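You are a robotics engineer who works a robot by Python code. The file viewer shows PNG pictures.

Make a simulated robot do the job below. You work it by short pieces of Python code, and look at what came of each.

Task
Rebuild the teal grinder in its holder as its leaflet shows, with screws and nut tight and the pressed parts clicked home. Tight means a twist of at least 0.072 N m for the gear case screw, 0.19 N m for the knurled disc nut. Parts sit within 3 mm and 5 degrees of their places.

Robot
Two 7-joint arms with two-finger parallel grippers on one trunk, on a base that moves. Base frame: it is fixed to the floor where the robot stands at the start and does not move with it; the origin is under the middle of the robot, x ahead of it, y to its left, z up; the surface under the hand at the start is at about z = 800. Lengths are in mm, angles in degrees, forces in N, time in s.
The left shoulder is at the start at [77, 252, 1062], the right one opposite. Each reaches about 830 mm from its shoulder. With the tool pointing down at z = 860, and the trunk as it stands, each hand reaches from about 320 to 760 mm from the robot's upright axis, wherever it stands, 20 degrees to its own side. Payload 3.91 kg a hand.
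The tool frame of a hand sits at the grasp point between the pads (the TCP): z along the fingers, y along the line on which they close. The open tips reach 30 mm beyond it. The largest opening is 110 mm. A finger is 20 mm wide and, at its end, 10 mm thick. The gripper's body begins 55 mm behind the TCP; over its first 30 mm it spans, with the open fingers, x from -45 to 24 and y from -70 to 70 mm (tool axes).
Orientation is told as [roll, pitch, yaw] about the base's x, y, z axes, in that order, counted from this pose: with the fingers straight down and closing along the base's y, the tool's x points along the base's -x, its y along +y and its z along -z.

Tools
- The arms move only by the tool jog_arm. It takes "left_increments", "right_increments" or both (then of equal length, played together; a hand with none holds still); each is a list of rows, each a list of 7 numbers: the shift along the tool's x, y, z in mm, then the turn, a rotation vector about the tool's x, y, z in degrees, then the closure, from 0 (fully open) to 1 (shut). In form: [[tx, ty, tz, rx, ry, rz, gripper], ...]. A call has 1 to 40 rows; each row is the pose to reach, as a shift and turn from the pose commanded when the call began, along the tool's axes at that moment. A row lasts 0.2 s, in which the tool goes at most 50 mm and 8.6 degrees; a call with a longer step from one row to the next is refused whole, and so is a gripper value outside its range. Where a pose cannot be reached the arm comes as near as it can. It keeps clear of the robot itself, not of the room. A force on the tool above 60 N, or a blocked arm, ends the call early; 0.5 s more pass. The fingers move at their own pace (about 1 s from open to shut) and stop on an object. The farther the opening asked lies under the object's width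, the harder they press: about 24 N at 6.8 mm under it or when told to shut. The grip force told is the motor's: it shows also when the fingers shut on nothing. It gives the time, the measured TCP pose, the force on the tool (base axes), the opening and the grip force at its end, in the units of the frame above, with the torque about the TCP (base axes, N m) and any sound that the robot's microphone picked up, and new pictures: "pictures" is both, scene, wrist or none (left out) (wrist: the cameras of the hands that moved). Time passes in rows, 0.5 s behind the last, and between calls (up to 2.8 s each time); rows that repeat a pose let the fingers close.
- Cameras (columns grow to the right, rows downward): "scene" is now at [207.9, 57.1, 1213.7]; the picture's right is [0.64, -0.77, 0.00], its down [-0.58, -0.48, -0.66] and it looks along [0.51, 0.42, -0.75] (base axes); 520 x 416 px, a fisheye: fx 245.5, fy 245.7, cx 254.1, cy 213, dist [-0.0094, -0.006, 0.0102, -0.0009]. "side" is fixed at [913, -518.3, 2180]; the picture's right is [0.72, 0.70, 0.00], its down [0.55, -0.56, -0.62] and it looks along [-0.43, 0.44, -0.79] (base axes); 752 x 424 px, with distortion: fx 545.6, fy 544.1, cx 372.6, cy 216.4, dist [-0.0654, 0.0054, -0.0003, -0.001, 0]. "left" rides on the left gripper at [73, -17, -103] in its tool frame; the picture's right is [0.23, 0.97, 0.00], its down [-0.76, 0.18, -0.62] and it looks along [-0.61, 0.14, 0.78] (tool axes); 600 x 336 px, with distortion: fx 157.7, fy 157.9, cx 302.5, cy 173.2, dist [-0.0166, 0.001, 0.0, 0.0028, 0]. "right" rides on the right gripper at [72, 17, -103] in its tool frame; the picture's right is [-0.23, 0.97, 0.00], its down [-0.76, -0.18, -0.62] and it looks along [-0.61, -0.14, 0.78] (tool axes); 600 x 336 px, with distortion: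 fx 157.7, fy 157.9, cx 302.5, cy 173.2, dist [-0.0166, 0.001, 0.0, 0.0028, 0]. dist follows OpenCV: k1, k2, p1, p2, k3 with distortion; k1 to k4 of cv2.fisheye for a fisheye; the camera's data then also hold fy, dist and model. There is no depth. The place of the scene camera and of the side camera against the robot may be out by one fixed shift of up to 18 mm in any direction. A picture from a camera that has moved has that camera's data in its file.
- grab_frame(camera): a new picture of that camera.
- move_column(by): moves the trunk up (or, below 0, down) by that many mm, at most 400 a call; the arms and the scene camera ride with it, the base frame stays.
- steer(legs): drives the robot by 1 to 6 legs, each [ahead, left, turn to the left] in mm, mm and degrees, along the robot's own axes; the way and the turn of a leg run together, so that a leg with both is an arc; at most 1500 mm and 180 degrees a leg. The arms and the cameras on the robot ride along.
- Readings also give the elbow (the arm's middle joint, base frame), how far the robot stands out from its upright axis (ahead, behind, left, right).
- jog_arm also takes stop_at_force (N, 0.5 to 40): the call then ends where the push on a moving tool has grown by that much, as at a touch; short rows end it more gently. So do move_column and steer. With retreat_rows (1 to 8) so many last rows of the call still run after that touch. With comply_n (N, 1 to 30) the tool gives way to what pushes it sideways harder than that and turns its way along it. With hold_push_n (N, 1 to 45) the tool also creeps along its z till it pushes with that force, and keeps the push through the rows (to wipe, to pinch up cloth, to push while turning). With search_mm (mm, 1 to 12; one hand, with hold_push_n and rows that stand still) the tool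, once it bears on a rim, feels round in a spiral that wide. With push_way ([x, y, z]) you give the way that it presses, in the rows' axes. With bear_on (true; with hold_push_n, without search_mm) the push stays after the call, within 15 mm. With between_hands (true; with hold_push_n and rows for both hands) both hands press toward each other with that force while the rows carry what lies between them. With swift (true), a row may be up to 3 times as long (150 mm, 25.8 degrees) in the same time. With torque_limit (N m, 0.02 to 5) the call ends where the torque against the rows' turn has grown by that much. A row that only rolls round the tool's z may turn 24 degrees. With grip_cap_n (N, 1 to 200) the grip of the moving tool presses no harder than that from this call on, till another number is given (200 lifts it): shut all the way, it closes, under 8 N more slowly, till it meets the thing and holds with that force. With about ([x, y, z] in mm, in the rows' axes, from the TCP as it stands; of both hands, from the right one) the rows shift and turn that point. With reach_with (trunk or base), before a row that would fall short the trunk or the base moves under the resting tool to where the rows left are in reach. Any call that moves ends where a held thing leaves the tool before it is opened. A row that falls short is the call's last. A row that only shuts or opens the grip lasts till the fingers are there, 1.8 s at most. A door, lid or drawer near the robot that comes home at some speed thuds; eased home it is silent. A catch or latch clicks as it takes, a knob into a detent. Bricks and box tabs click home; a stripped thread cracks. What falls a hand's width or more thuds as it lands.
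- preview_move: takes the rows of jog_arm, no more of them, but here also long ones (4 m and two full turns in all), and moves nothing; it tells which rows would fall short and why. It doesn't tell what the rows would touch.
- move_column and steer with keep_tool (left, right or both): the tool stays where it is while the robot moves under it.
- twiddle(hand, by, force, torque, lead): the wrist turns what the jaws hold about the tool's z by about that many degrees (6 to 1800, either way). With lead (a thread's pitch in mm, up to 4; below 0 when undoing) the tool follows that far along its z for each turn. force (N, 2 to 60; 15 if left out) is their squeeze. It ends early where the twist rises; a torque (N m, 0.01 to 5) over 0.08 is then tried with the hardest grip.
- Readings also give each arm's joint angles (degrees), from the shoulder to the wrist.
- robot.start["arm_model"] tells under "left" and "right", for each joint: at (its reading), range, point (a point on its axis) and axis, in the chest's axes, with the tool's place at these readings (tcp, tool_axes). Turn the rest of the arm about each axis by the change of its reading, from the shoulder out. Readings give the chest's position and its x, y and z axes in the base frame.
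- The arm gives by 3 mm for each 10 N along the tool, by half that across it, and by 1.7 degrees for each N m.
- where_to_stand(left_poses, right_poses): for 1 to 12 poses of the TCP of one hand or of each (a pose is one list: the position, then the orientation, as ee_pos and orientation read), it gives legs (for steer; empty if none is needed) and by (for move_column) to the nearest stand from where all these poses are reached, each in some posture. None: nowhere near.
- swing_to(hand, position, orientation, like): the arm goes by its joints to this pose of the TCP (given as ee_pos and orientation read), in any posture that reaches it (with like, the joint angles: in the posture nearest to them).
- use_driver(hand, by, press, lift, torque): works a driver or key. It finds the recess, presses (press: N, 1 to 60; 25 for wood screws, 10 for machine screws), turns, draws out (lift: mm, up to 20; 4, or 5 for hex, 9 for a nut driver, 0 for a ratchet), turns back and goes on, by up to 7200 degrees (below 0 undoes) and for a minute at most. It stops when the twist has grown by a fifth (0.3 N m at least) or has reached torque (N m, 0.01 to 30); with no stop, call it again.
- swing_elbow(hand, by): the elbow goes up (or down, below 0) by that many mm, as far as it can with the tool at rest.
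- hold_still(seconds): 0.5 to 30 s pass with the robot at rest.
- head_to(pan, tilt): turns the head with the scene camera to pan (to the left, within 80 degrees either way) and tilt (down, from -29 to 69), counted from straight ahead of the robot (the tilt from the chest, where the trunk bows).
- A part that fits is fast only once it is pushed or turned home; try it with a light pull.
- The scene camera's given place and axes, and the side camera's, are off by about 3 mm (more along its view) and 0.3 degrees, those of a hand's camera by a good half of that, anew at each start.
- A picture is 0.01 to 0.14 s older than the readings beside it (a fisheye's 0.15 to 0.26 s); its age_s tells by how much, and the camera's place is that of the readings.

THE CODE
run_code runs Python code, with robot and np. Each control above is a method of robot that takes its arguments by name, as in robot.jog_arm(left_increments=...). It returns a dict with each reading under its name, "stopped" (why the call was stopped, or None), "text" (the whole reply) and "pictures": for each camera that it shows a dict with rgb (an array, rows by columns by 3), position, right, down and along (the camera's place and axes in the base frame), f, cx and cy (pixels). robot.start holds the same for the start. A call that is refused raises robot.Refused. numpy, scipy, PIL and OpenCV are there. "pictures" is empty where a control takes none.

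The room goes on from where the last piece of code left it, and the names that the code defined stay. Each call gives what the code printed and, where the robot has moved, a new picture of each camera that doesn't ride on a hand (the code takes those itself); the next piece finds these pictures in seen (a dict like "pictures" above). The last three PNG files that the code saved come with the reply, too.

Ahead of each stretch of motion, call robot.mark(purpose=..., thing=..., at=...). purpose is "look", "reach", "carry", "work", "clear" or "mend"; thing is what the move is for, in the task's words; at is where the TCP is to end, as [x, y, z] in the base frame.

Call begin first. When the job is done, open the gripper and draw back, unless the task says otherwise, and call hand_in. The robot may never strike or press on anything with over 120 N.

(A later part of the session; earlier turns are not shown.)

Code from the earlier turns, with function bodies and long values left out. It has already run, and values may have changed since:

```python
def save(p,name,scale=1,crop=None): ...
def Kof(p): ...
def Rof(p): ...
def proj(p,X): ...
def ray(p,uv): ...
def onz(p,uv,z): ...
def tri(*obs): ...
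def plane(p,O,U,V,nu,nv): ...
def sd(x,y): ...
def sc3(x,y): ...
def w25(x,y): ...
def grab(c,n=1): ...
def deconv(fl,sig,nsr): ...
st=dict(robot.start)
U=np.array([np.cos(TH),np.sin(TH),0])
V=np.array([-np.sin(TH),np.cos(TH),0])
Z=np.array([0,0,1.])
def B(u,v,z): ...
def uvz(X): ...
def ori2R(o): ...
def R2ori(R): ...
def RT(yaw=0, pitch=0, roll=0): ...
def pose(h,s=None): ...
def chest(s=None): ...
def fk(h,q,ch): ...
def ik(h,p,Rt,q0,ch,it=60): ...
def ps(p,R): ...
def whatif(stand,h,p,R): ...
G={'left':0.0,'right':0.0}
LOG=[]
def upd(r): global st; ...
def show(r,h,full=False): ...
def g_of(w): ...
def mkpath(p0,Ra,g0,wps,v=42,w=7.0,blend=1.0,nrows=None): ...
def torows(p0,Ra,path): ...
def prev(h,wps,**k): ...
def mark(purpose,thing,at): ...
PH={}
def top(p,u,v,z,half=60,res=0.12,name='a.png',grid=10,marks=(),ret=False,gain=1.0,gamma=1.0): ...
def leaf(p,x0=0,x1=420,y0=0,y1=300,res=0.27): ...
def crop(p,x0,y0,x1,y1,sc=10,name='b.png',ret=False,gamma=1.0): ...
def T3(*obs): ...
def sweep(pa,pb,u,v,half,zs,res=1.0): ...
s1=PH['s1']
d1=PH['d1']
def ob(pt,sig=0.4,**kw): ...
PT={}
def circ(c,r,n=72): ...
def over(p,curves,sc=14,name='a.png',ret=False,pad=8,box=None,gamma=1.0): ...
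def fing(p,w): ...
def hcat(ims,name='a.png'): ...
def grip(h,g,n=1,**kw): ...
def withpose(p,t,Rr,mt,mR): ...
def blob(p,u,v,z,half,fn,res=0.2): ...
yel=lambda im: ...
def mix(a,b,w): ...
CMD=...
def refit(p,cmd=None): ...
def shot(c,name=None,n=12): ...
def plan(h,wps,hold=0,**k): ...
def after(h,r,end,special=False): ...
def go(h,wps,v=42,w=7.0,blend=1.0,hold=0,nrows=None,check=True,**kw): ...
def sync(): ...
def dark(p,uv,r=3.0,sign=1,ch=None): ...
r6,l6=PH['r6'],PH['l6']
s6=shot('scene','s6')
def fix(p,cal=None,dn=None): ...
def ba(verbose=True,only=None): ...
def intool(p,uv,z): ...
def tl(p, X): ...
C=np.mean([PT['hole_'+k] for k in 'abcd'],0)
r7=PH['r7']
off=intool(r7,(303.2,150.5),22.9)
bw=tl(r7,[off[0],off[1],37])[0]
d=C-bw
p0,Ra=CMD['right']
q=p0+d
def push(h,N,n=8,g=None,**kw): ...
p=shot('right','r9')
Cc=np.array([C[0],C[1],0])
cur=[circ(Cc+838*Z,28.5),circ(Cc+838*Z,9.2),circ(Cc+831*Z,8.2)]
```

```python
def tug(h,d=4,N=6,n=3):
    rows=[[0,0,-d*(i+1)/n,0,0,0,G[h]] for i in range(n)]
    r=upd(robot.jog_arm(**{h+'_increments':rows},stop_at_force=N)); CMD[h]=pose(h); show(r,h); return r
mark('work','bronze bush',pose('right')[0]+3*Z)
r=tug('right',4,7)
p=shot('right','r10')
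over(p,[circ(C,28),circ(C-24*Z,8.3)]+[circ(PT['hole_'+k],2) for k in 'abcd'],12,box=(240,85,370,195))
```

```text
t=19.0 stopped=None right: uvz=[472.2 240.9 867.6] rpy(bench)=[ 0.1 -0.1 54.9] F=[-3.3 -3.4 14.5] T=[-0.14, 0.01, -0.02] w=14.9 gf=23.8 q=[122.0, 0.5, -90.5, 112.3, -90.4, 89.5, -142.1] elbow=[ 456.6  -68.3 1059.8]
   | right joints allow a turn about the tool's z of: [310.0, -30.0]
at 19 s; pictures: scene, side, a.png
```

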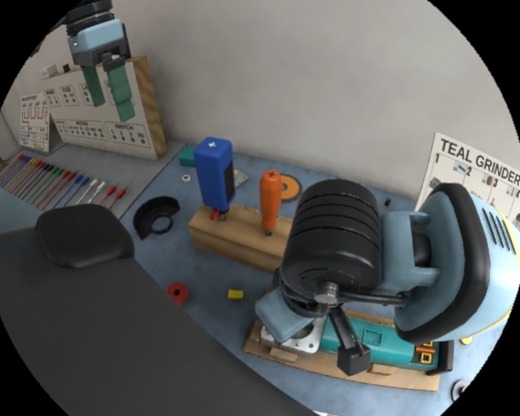

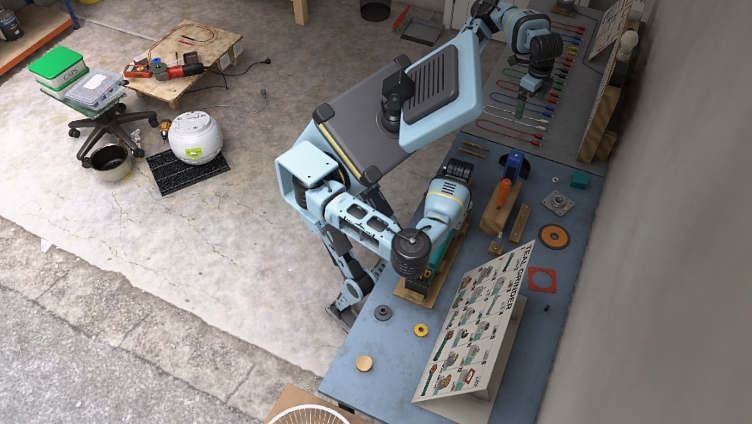

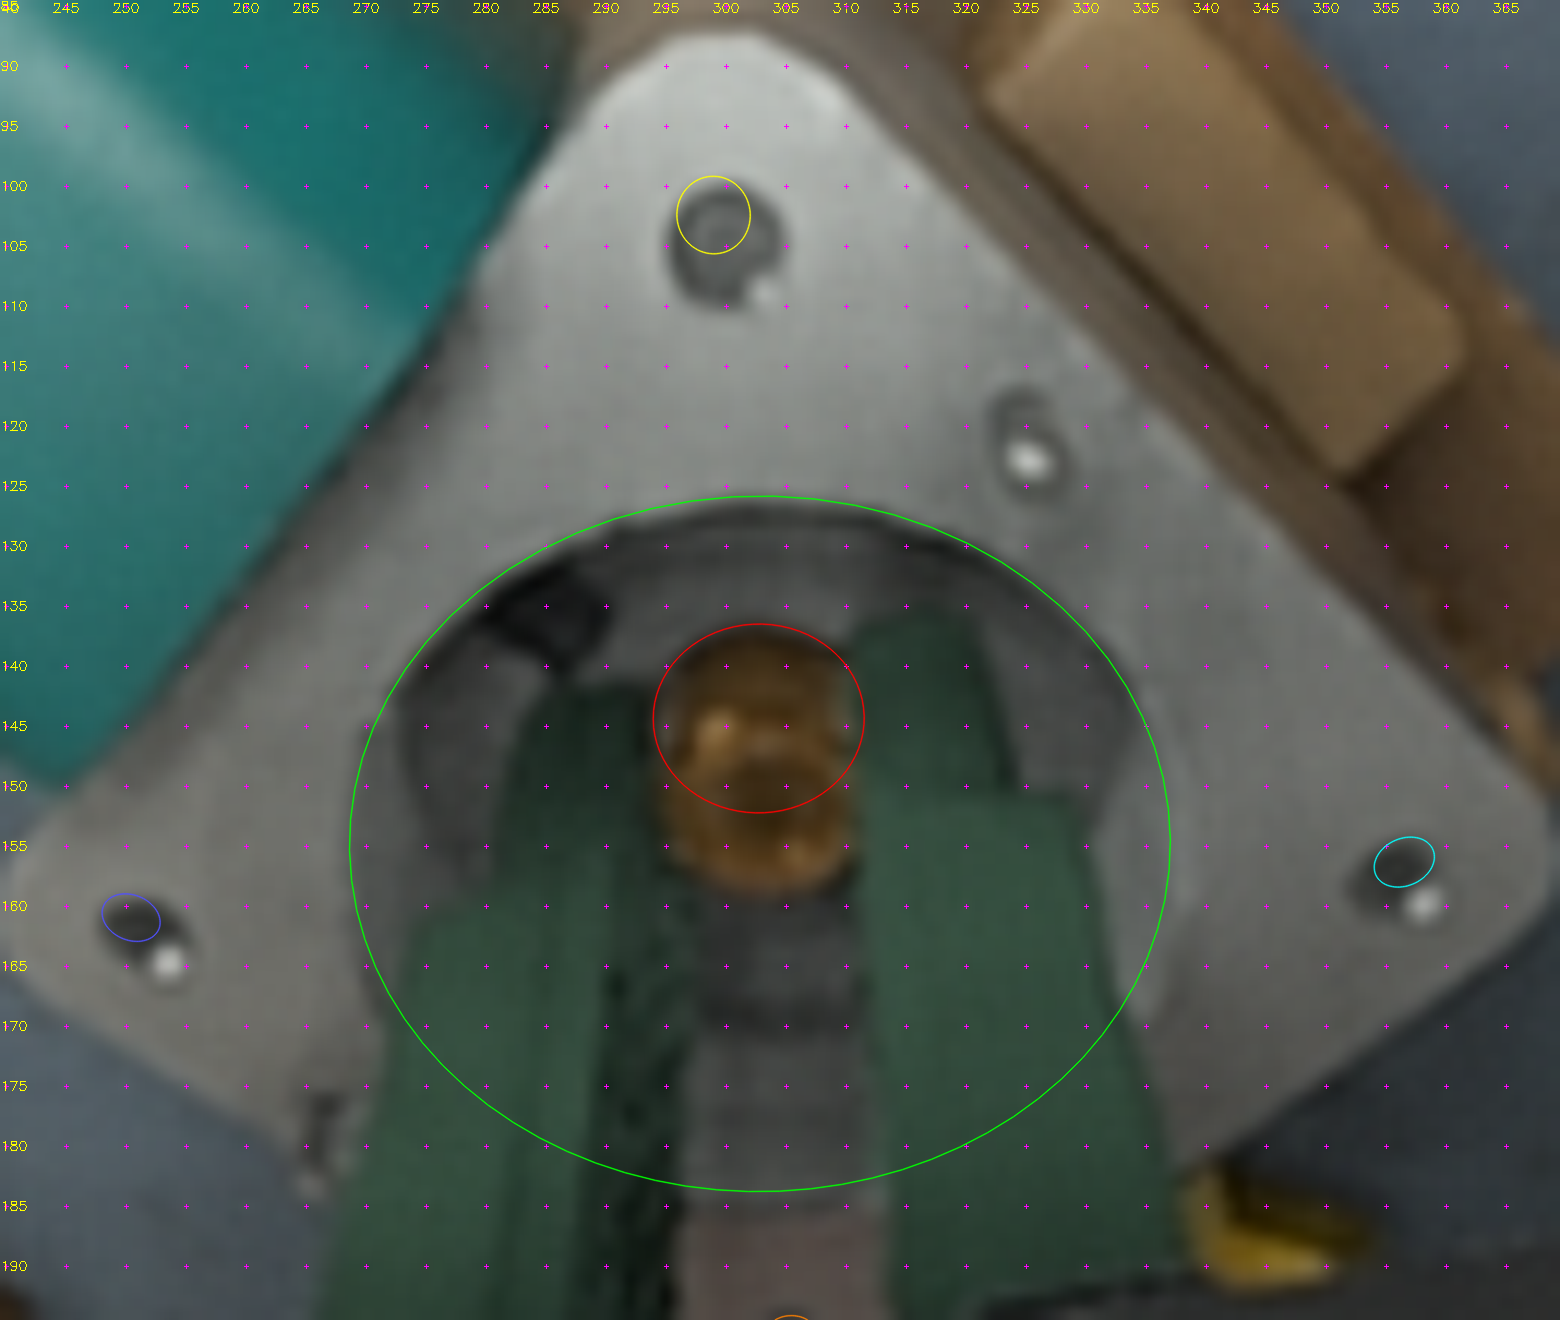

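```python
def resync(h):
    p,Rr=pose(h); F=np.array(st[h+'_contact_force']); Ft=Rr.T@F
    CMD[h]=(p-Rr@(Ft*np.array([.16,.16,.35])) if np.linalg.norm(F)>3 else p,Rr)
def after(h,r,end,special=False):
    F=np.linalg.norm(st[h+'_contact_force'])
    if r.get('stopped') or special or np.linalg.norm(end[0]-pose(h)[0])>3.5 and F<5: resync(h)
    elif F<3: CMD[h]=mix(end,pose(h),0.3)
    else: CMD[h]=end
def push(h,N,n=8,g=None,**kw):
    g=G[h] if g is None else g
    r=upd(robot.jog_arm(**{h+'_increments':[[0,0,0,0,0,0,g]]*n},hold_push_n=N,**kw)); G[h]=g; resync(h); show(r,h); return r
def tug(h,N=5,n=3):
    d=(max(st[h+'_contact_force'][2],0)+N)*0.37
    rows=[[0,0,-d*(i+1)/n,0,0,0,G[h]] for i in range(n)]
    r=upd(robot.jog_arm(**{h+'_increments':rows})); resync(h); show(r,h); return r
r=tug('right',6)
p=shot('right','r10')
over(p,[circ(C,28),circ(C-24*Z,8.3)]+[circ(PT['hole_'+k],2) for k in 'abcd'],12,box=(240,85,370,195))
```

```text
t=19.9 stopped=None right: uvz=[472.3 240.8 868.1] rpy(bench)=[ 0.3  0.1 54.9] F=[-2.6 -1.4 -1.2] T=[-0.08, 0.05, 0.0] w=14.9 gf=24.4 q=[122.0, 0.6, -90.4, 112.3, -90.2, 89.6, -142.2] elbow=[ 456.6  -68.3 1059.8]
   | right joints allow a turn about the tool's z of: [310.0, -30.0]
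at 20 s; pictures: scene, side, a.png
```

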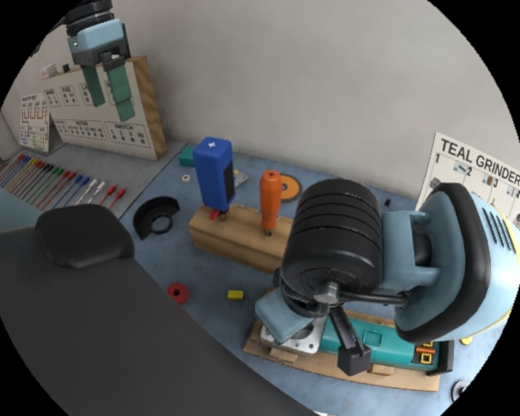

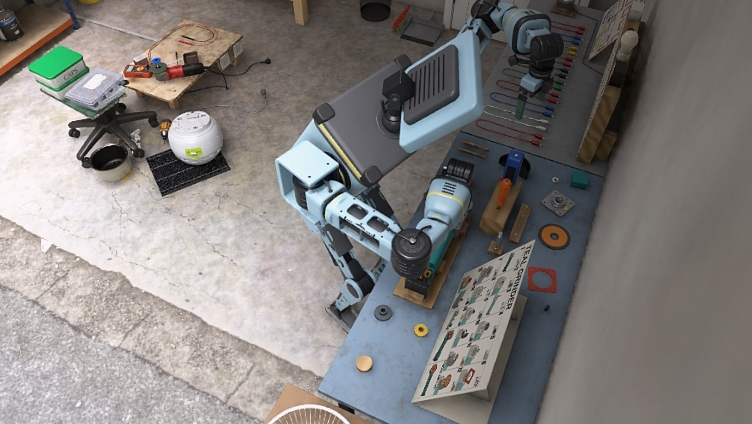

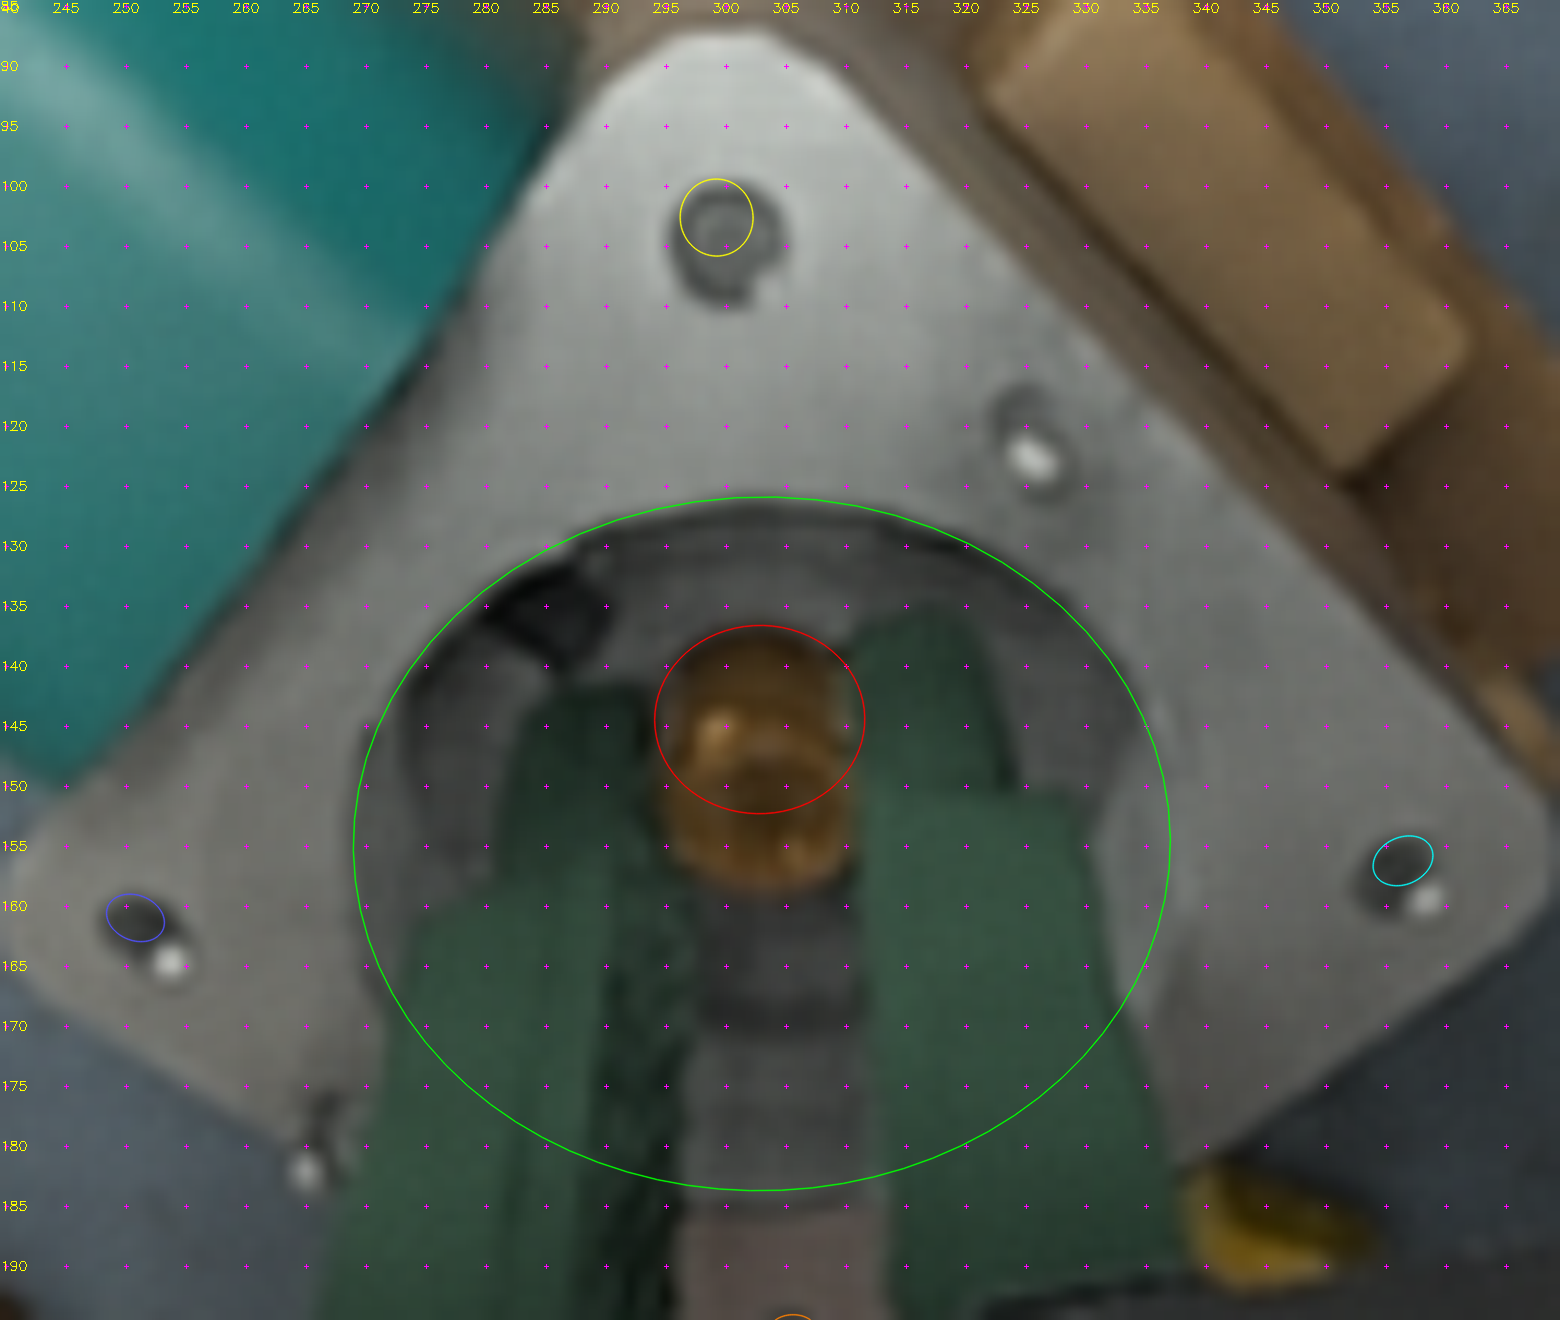

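```python
def tug(h,N=6,n=3):
    d=(max(st[h+'_contact_force'][2],0)+N)*0.45
    rows=[[0,0,-d*(i+1)/n,0,0,0,G[h]] for i in range(n)]
    r=upd(robot.jog_arm(**{h+'_increments':rows})); resync(h); show(r,h); return r
def resync(h):
    p,Rr=pose(h); F=np.array(st[h+'_contact_force']); Ft=Rr.T@F
    CMD[h]=(p-Rr@(Ft*np.array([.2,.2,.43])) if np.linalg.norm(F)>3 else p,Rr)
r=tug('right',6.5,2)
p=shot('right','r11')
hcat([crop(PH[n],270,115,340,175,12,ret=True,gamma=0.6) for n in('r8','r11')],'a.png')
```

```text
t=20.7 stopped=None right: uvz=[472.2 239.4 872.3] rpy(bench)=[ 0.2 -0.2 54.9] F=[-0.7 -1.8  0.5] T=[-0.01, 0.04, 0.0] w=14.9 gf=23.3 q=[122.3, 0.6, -89.9, 112.3, -89.8, 89.8, -142.2] elbow=[ 456.2  -66.9 1060.4]
   | right joints allow a turn about the tool's z of: [310.0, -30.0]
at 21 s; pictures: scene, side, a.png
```

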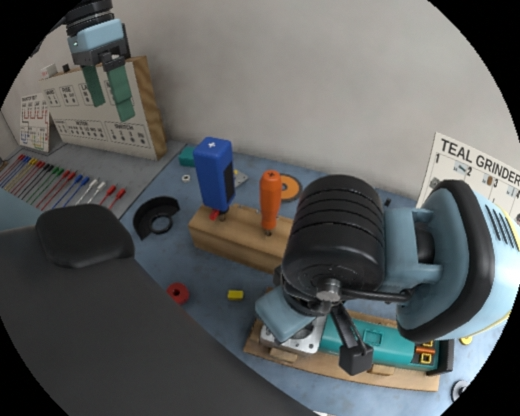

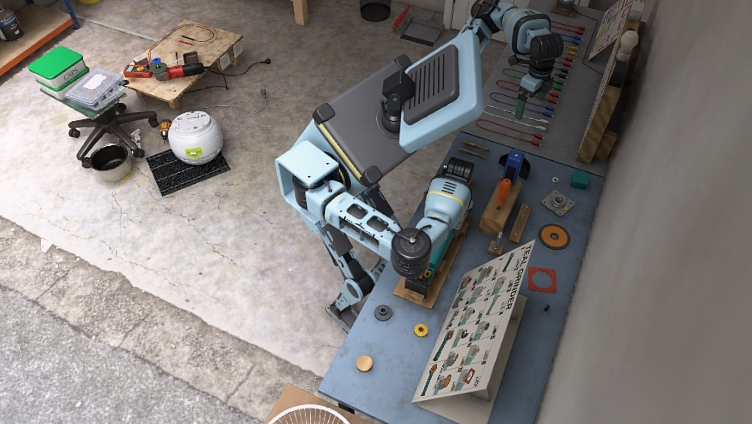

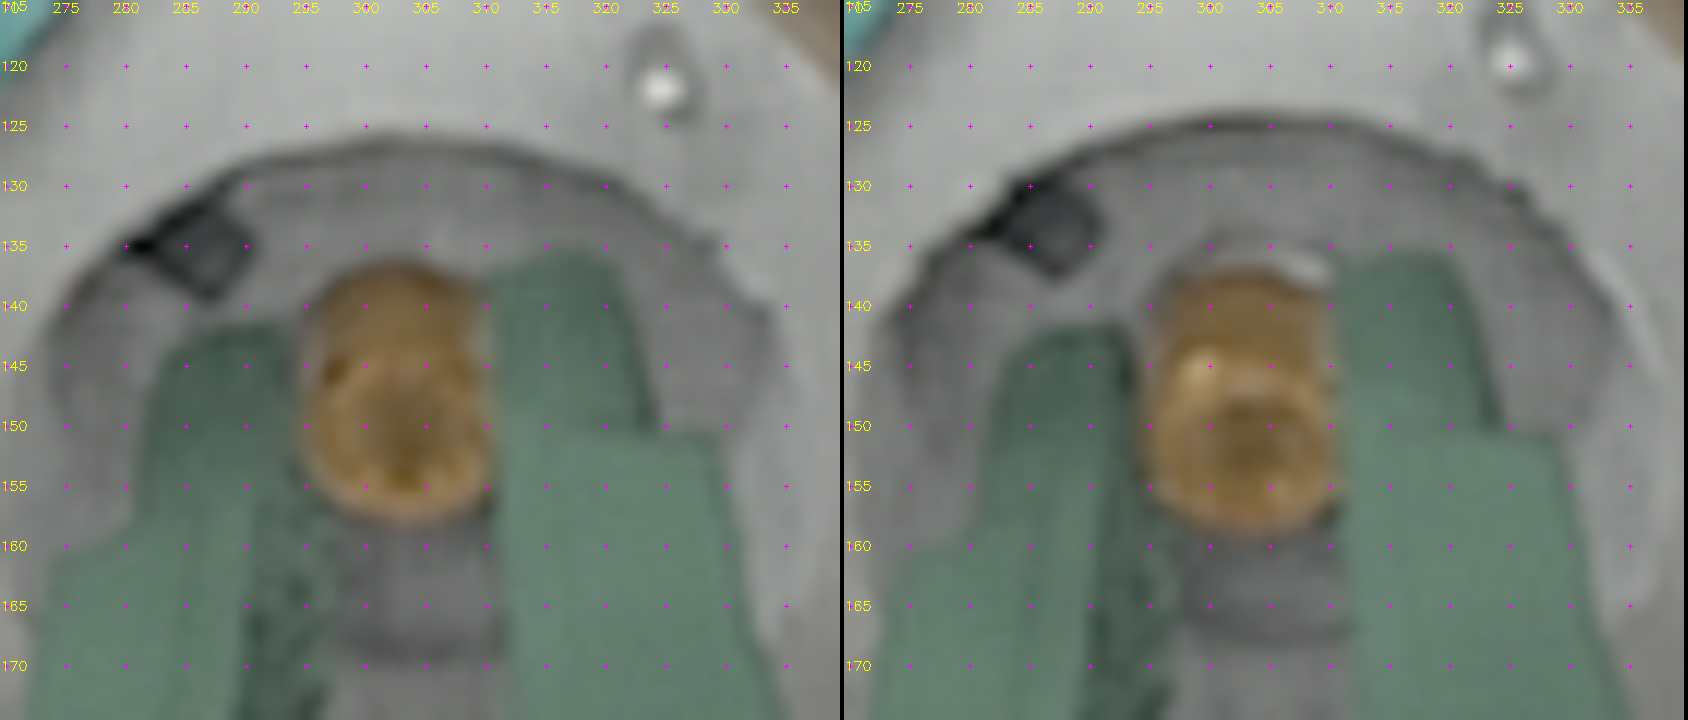

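```python
p0,Ra=CMD['right']; q=p0-0.6*U-0.3*V
mark('work','bronze bush',[q[0],q[1],875])
r=go('right',[(np.array([q[0],q[1],868.0]),RT(55))],v=3)
r=grip('right',g_of(21))
p=shot('right','r12')
cc=np.array([C[0],C[1],0])+0.5*U
r=go('right',[(np.array([q[0],q[1],882.]),RT(55)),(cc+883*Z,RT(55))],v=12)
p=shot('right','r13')
hcat([over(PH[n],[circ(Cc+845*Z,8),circ(Cc+837*Z,9)],12,ret=True,box=(270,115,340,175),gamma=0.6) for n in('r12','r13')],'a.png')
```

```text
t=21.4 stopped=None right: uvz=[471.4 240.  868. ] rpy(bench)=[-0.2  0.2 55. ] F=[-0.8 -0.9 -0.8] T=[0.0, 0.02, -0.02] w=14.9 gf=24.3 q=[122.1, 0.4, -90.5, 112.4, -90.4, 89.8, -141.9] elbow=[ 457.2  -66.6 1059.8]
   | right joints allow a turn about the tool's z of: [310.0, -30.0]
    err [-0.2  0.9  0. ] [-0.25 -0.14  0.  ] 3 rows
t=22.0 stopped=None right: uvz=[471.5 240.1 868. ] rpy(bench)=[-0.2  0.2 55. ] F=[0.4 0.4 1. ] T=[0.05, 0.0, -0.04] w=20.7 gf=0.1 q=[122.1, 0.4, -90.5, 112.4, -90.5, 89.7, -141.8] elbow=[ 457.2  -66.6 1059.8]
   | right joints allow a turn about the tool's z of: [310.0, -30.0]
t=22.9 stopped=None right: uvz=[472.2 238.9 883.9] rpy(bench)=[-0.2  0.1 55. ] F=[ 0.3 -0.2 -0.2] T=[0.02, 0.0, -0.03] w=20.7 gf=0.2 q=[123.4, 0.6, -88.8, 112.7, -88.7, 90.9, -141.8] elbow=[ 455.1  -69.7 1067.6]
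   | right joints allow a turn about the tool's z of: [310.0, -30.0]
    err [1.1 0.7 0.9] [-0.15 -0.16  0.  ] 3 rows
at 23 s; pictures: scene, side, a.png
```

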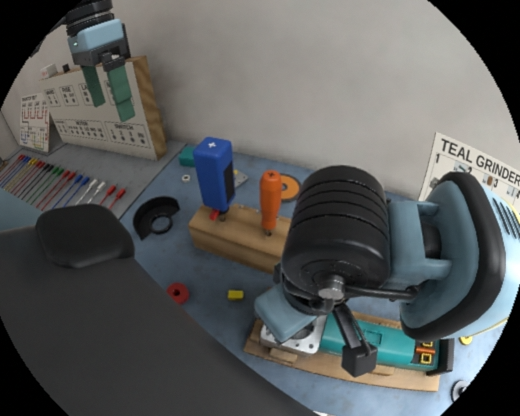

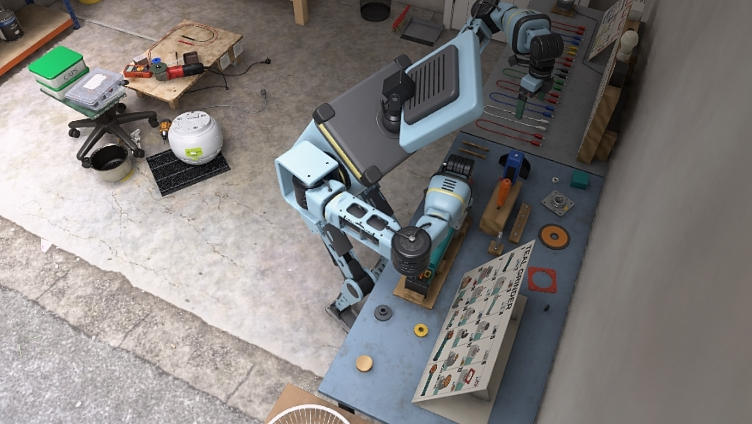

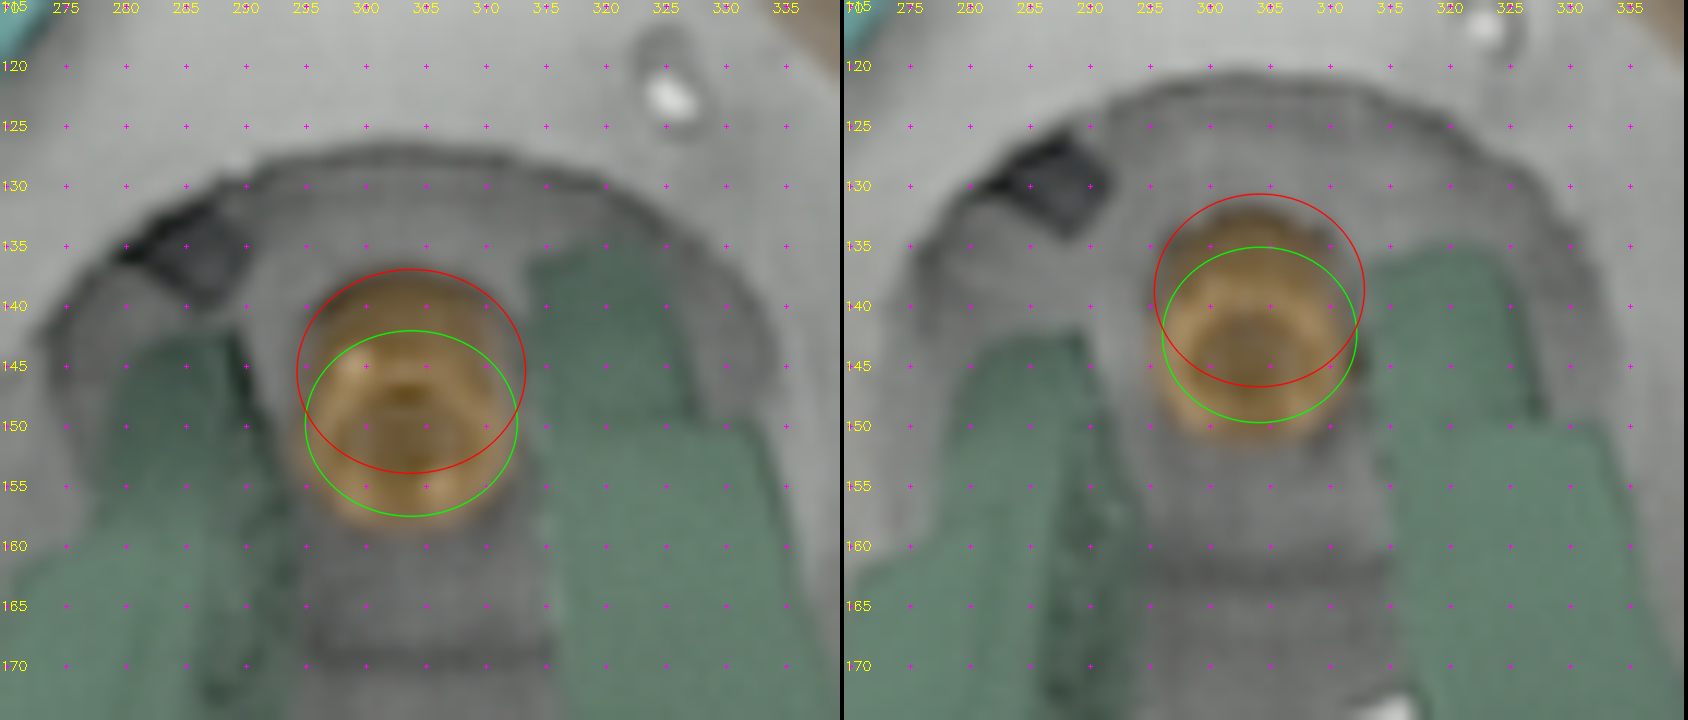

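```python
r=grip('right',1.0)
p0,Ra=CMD['right']
r=go('right',[(p0-11*Z,Ra)],v=4,stop_at_force=4)
p=shot('right','r14')
r=push('right',40,10)
p=shot('right','r15')
hcat([crop(PH[n],270,100,340,175,12,ret=True,gamma=0.6) for n in('r14','r15')],'a.png')
```

```text
t=23.5 stopped=None right: uvz=[472.2 238.9 883.9] rpy(bench)=[-0.2  0.2 55. ] F=[-0.2  0.6  0.6] T=[0.0, -0.02, 0.02] w=0.0 gf=19.0 q=[123.4, 0.6, -88.8, 112.7, -88.6, 90.9, -141.9] elbow=[ 455.1  -69.7 1067.6]
   | right joints allow a turn about the tool's z of: [310.0, -30.0]
t=25.0 stopped=stopped in row 5 (right hand): the force on the tool changed by as much as was asked; the commanded pose now lies on the row's line, as far along as the tool got right: uvz=[470.8 238.4 878.8] rpy(bench)=[-0.2  0.2 55. ] F=[ 0.1 -0.3  0.9] T=[-0.01, -0.04, 0.0] w=0.0 gf=19.2 q=[122.9, 0.5, -89.4, 112.7, -89.3, 90.5, -141.7] elbow=[ 457.8  -68.7 1062.5]
   | right joints allow a turn about the tool's z of: [310.0, -30.0]
   | stopped in row 5 (right hand): the force on the tool changed by as much as was asked; the commanded pose now lies on the row's line, as far along as the tool got
    err [-0.6  0.   6.5] [-0.2  -0.09  0.  ] 5 rows
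t=27.1 stopped=None right: uvz=[470.6 238.4 878.6] rpy(bench)=[-0.4 -0.3 55. ] F=[-1.7 -2.4 40.8] T=[-0.19, 0.05, 0.02] w=0.0 gf=19.1 q=[122.7, 0.6, -89.4, 112.7, -89.8, 90.4, -141.9] elbow=[ 456.4  -68.  1063.3]
   | right joints allow a turn about the tool's z of: [310.0, -30.0]
at 27 s; pictures: scene, side, a.png
```

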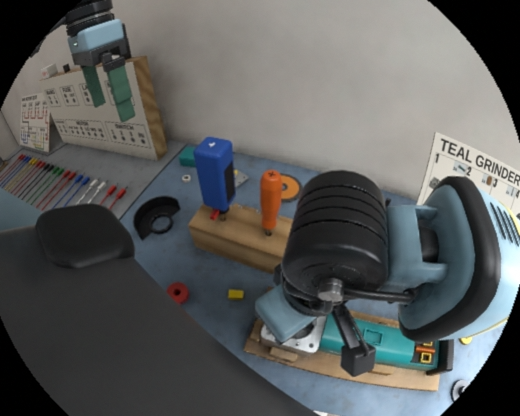

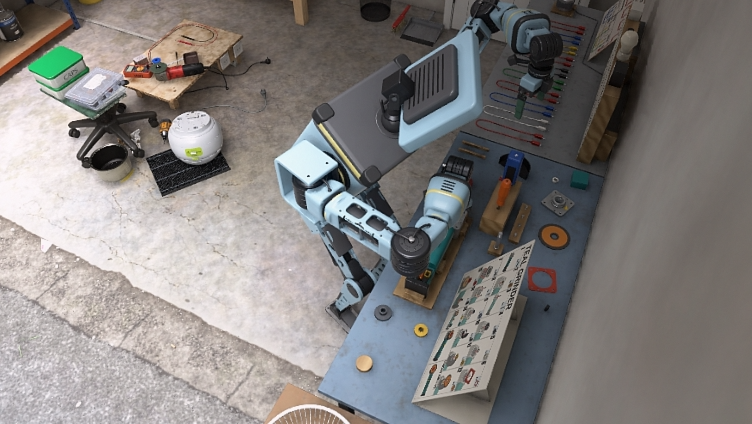

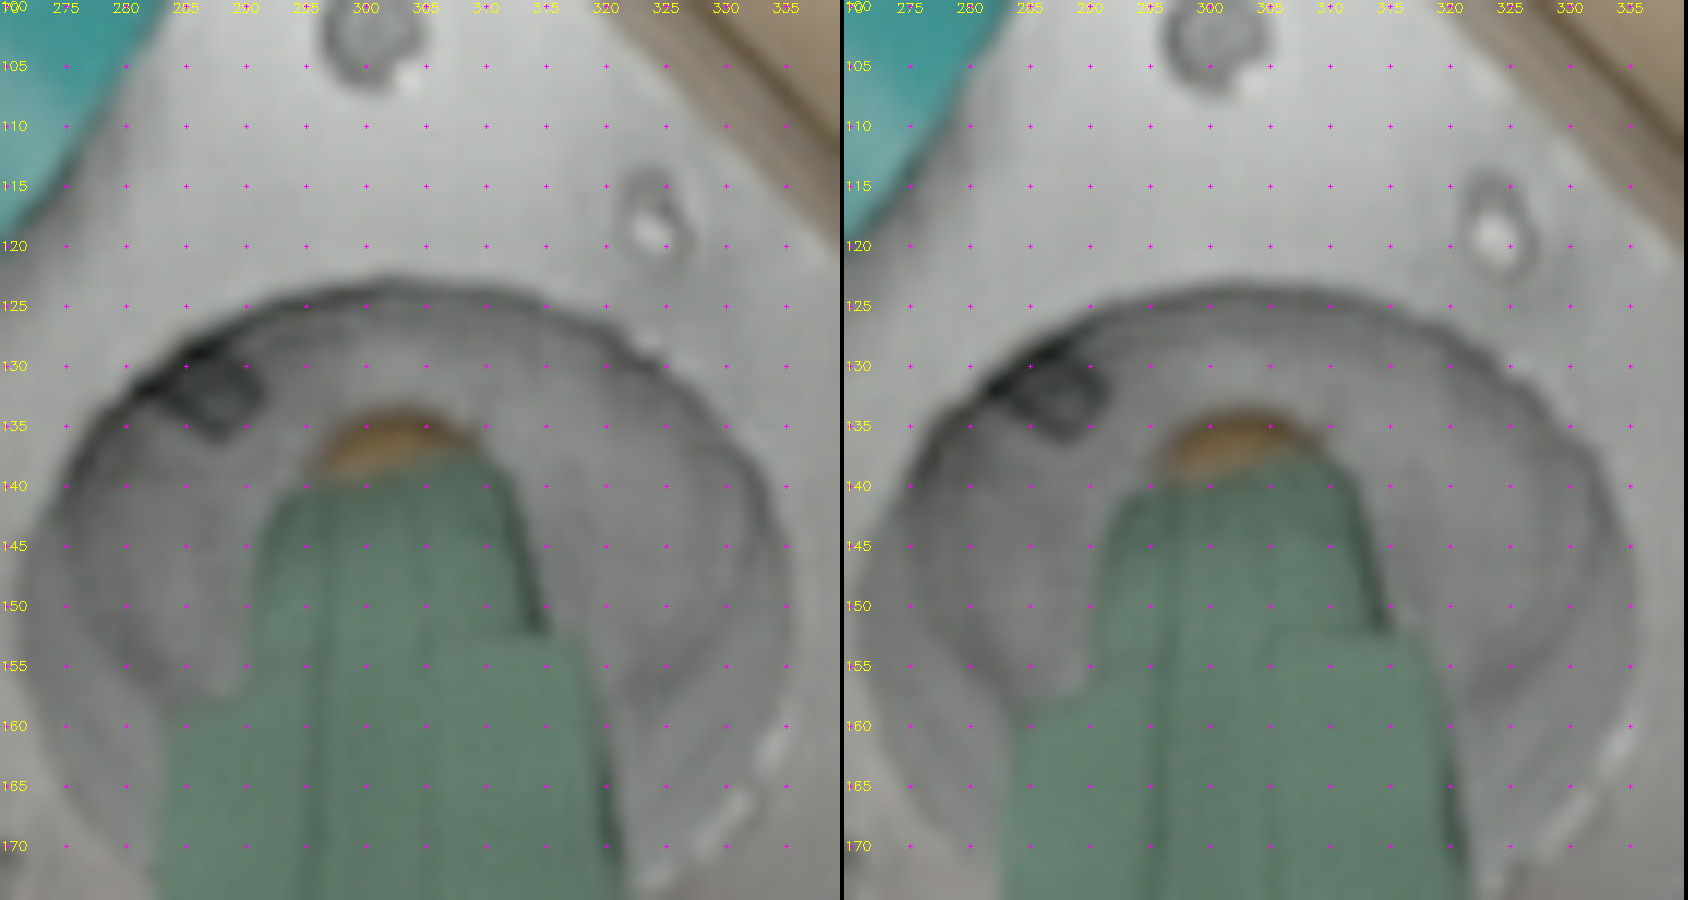

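```python
p0,Ra=pose('right'); q=np.array([p0[0],p0[1],0])
mark('work','bronze bush',q+872*Z)
r=go('right',[(q+882.5*Z,RT(55),1.0)],v=12)
r=grip('right',g_of(23))
r=go('right',[(q+871.5*Z,RT(55))],v=8)
r=grip('right',1.0)
p=shot('right','r16')
r=tug('right',8,3)
p=shot('right','r17')
hcat([crop(PH[n],270,100,340,175,12,ret=True,gamma=0.6) for n in('r16','r17')],'a.png')
```

```text
t=28.5 stopped=None right: uvz=[473.5 238.3 883. ] rpy(bench)=[ 0.6  0.2 55. ] F=[0.9 0.3 0.3] T=[0.03, 0.04, 0.03] w=0.0 gf=18.8 q=[122.9, 0.8, -88.5, 112.2, -88.3, 91.0, -142.5] elbow=[ 458.1  -73.  1066. ]
   | right joints allow a turn about the tool's z of: [310.0, -30.0]
    err [ 2.8 -0.   0.5] [-0.03  0.63 -0.  ] 4 rows
t=29.0 stopped=None right: uvz=[469.6 237.9 882.4] rpy(bench)=[ 0.6  0.2 55. ] F=[ 0.7 -0.   0.3] T=[0.02, 0.01, 0.03] w=23.1 gf=0.1 q=[122.9, 0.9, -88.5, 112.4, -88.2, 91.0, -142.4] elbow=[ 458.1  -73.  1066. ]
   | right joints allow a turn about the tool's z of: [310.0, -30.0]
t=30.0 stopped=None right: uvz=[471.3 238.4 870. ] rpy(bench)=[-0.2  0.2 54.8] F=[ 0.3  0.4 -0.7] T=[-0.02, -0.02, 0.02] w=23.1 gf=0.1 q=[122.1, 0.7, -89.9, 112.8, -90.1, 90.3, -141.9] elbow=[ 458.4  -70.4 1059.5]
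   | right joints allow a turn about the tool's z of: [310.0, -30.0]
    err [ 0.6 -0.  -1.5] [-0.25 -0.14 -0.2 ] 3 rows
t=30.6 stopped=None right: uvz=[471.3 238.4 869.9] rpy(bench)=[-0.2  0.2 54.9] F=[0.3 0.4 0.2] T=[-0.01, -0.01, 0.01] w=14.6 gf=23.7 q=[122.1, 0.7, -90.0, 112.8, -90.1, 90.3, -141.9] elbow=[ 458.4  -70.4 1059.5]
   | right joints allow a turn about the tool's z of: [310.0, -30.0]
t=31.5 stopped=None right: uvz=[471.3 238.1 875.2] rpy(bench)=[-0.2  0.2 54.9] F=[ 0.3 -0.   0.5] T=[-0.01, 0.02, 0.01] w=14.6 gf=23.9 q=[122.4, 0.7, -89.5, 112.8, -89.7, 90.6, -141.9] elbow=[ 454.6  -71.2 1062.7]
   | right joints allow a turn about the tool's z of: [310.0, -30.0]
at 32 s; pictures: scene, side, a.png
```

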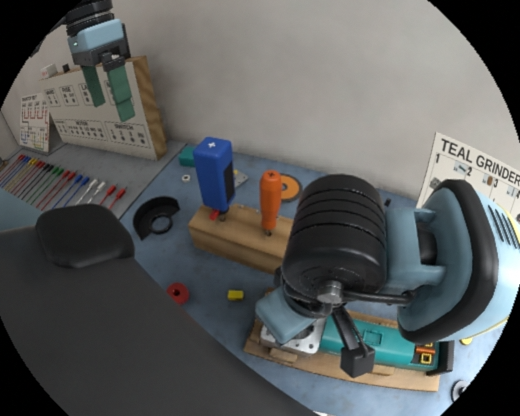

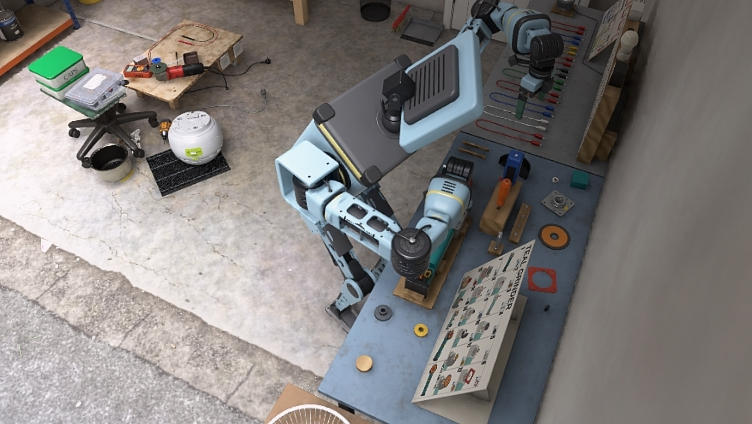

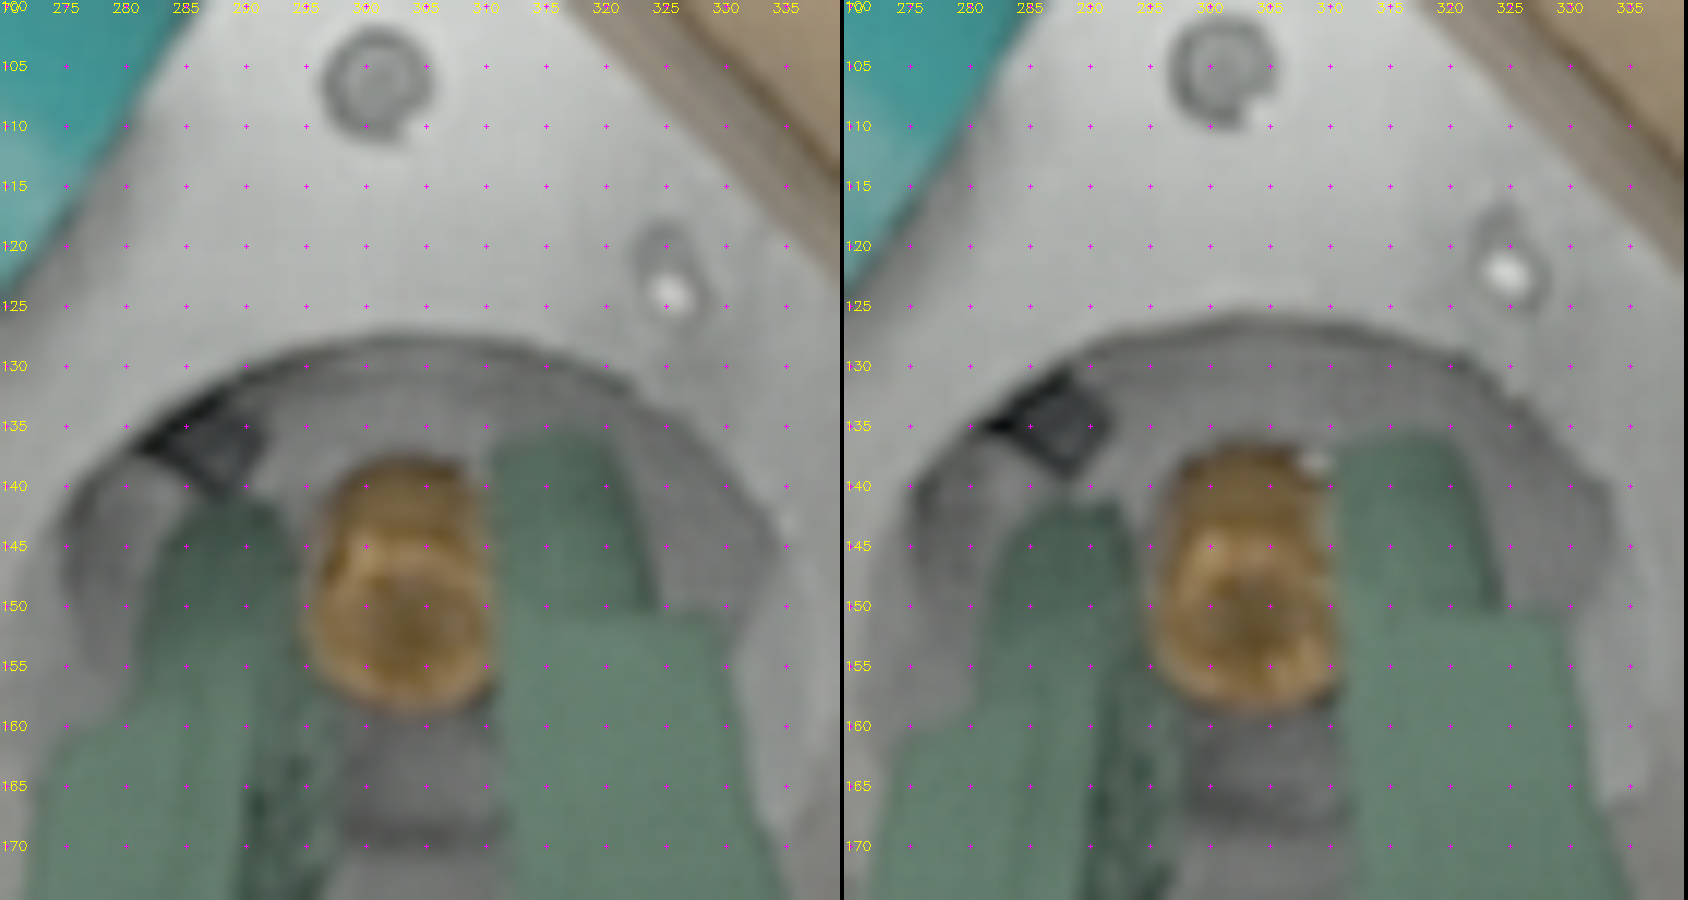

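```python
p0,Ra=CMD['right']; q=np.array([p0[0],p0[1],0])
mark('work','bronze bush',q+869*Z)
r=go('right',[(q+892*Z,RT(55))],v=15)
p=shot('right','r18'); pl=shot('left','l18',24)
hcat([crop(p,270,100,340,175,12,ret=True,gamma=0.6),crop(pl,80,20,150,85,14,ret=True,gamma=0.7)],'a.png')
```

```text
t=32.5 stopped=None right: uvz=[470.9 238.3 892.7] rpy(bench)=[ 0.2  0.  55. ] F=[0.6 0.1 0. ] T=[-0.01, -0.02, -0.01] w=14.6 gf=24.4 q=[123.6, 1.0, -87.4, 112.8, -87.5, 91.6, -142.1] elbow=[ 456.4  -72.7 1070.3]
   | right joints allow a turn about the tool's z of: [330.0, -30.0]
    err [-0.4  0.1  0.7] [ 0.06  0.19 -0.  ] 3 rows
at 33 s; pictures: scene, side, a.png
```

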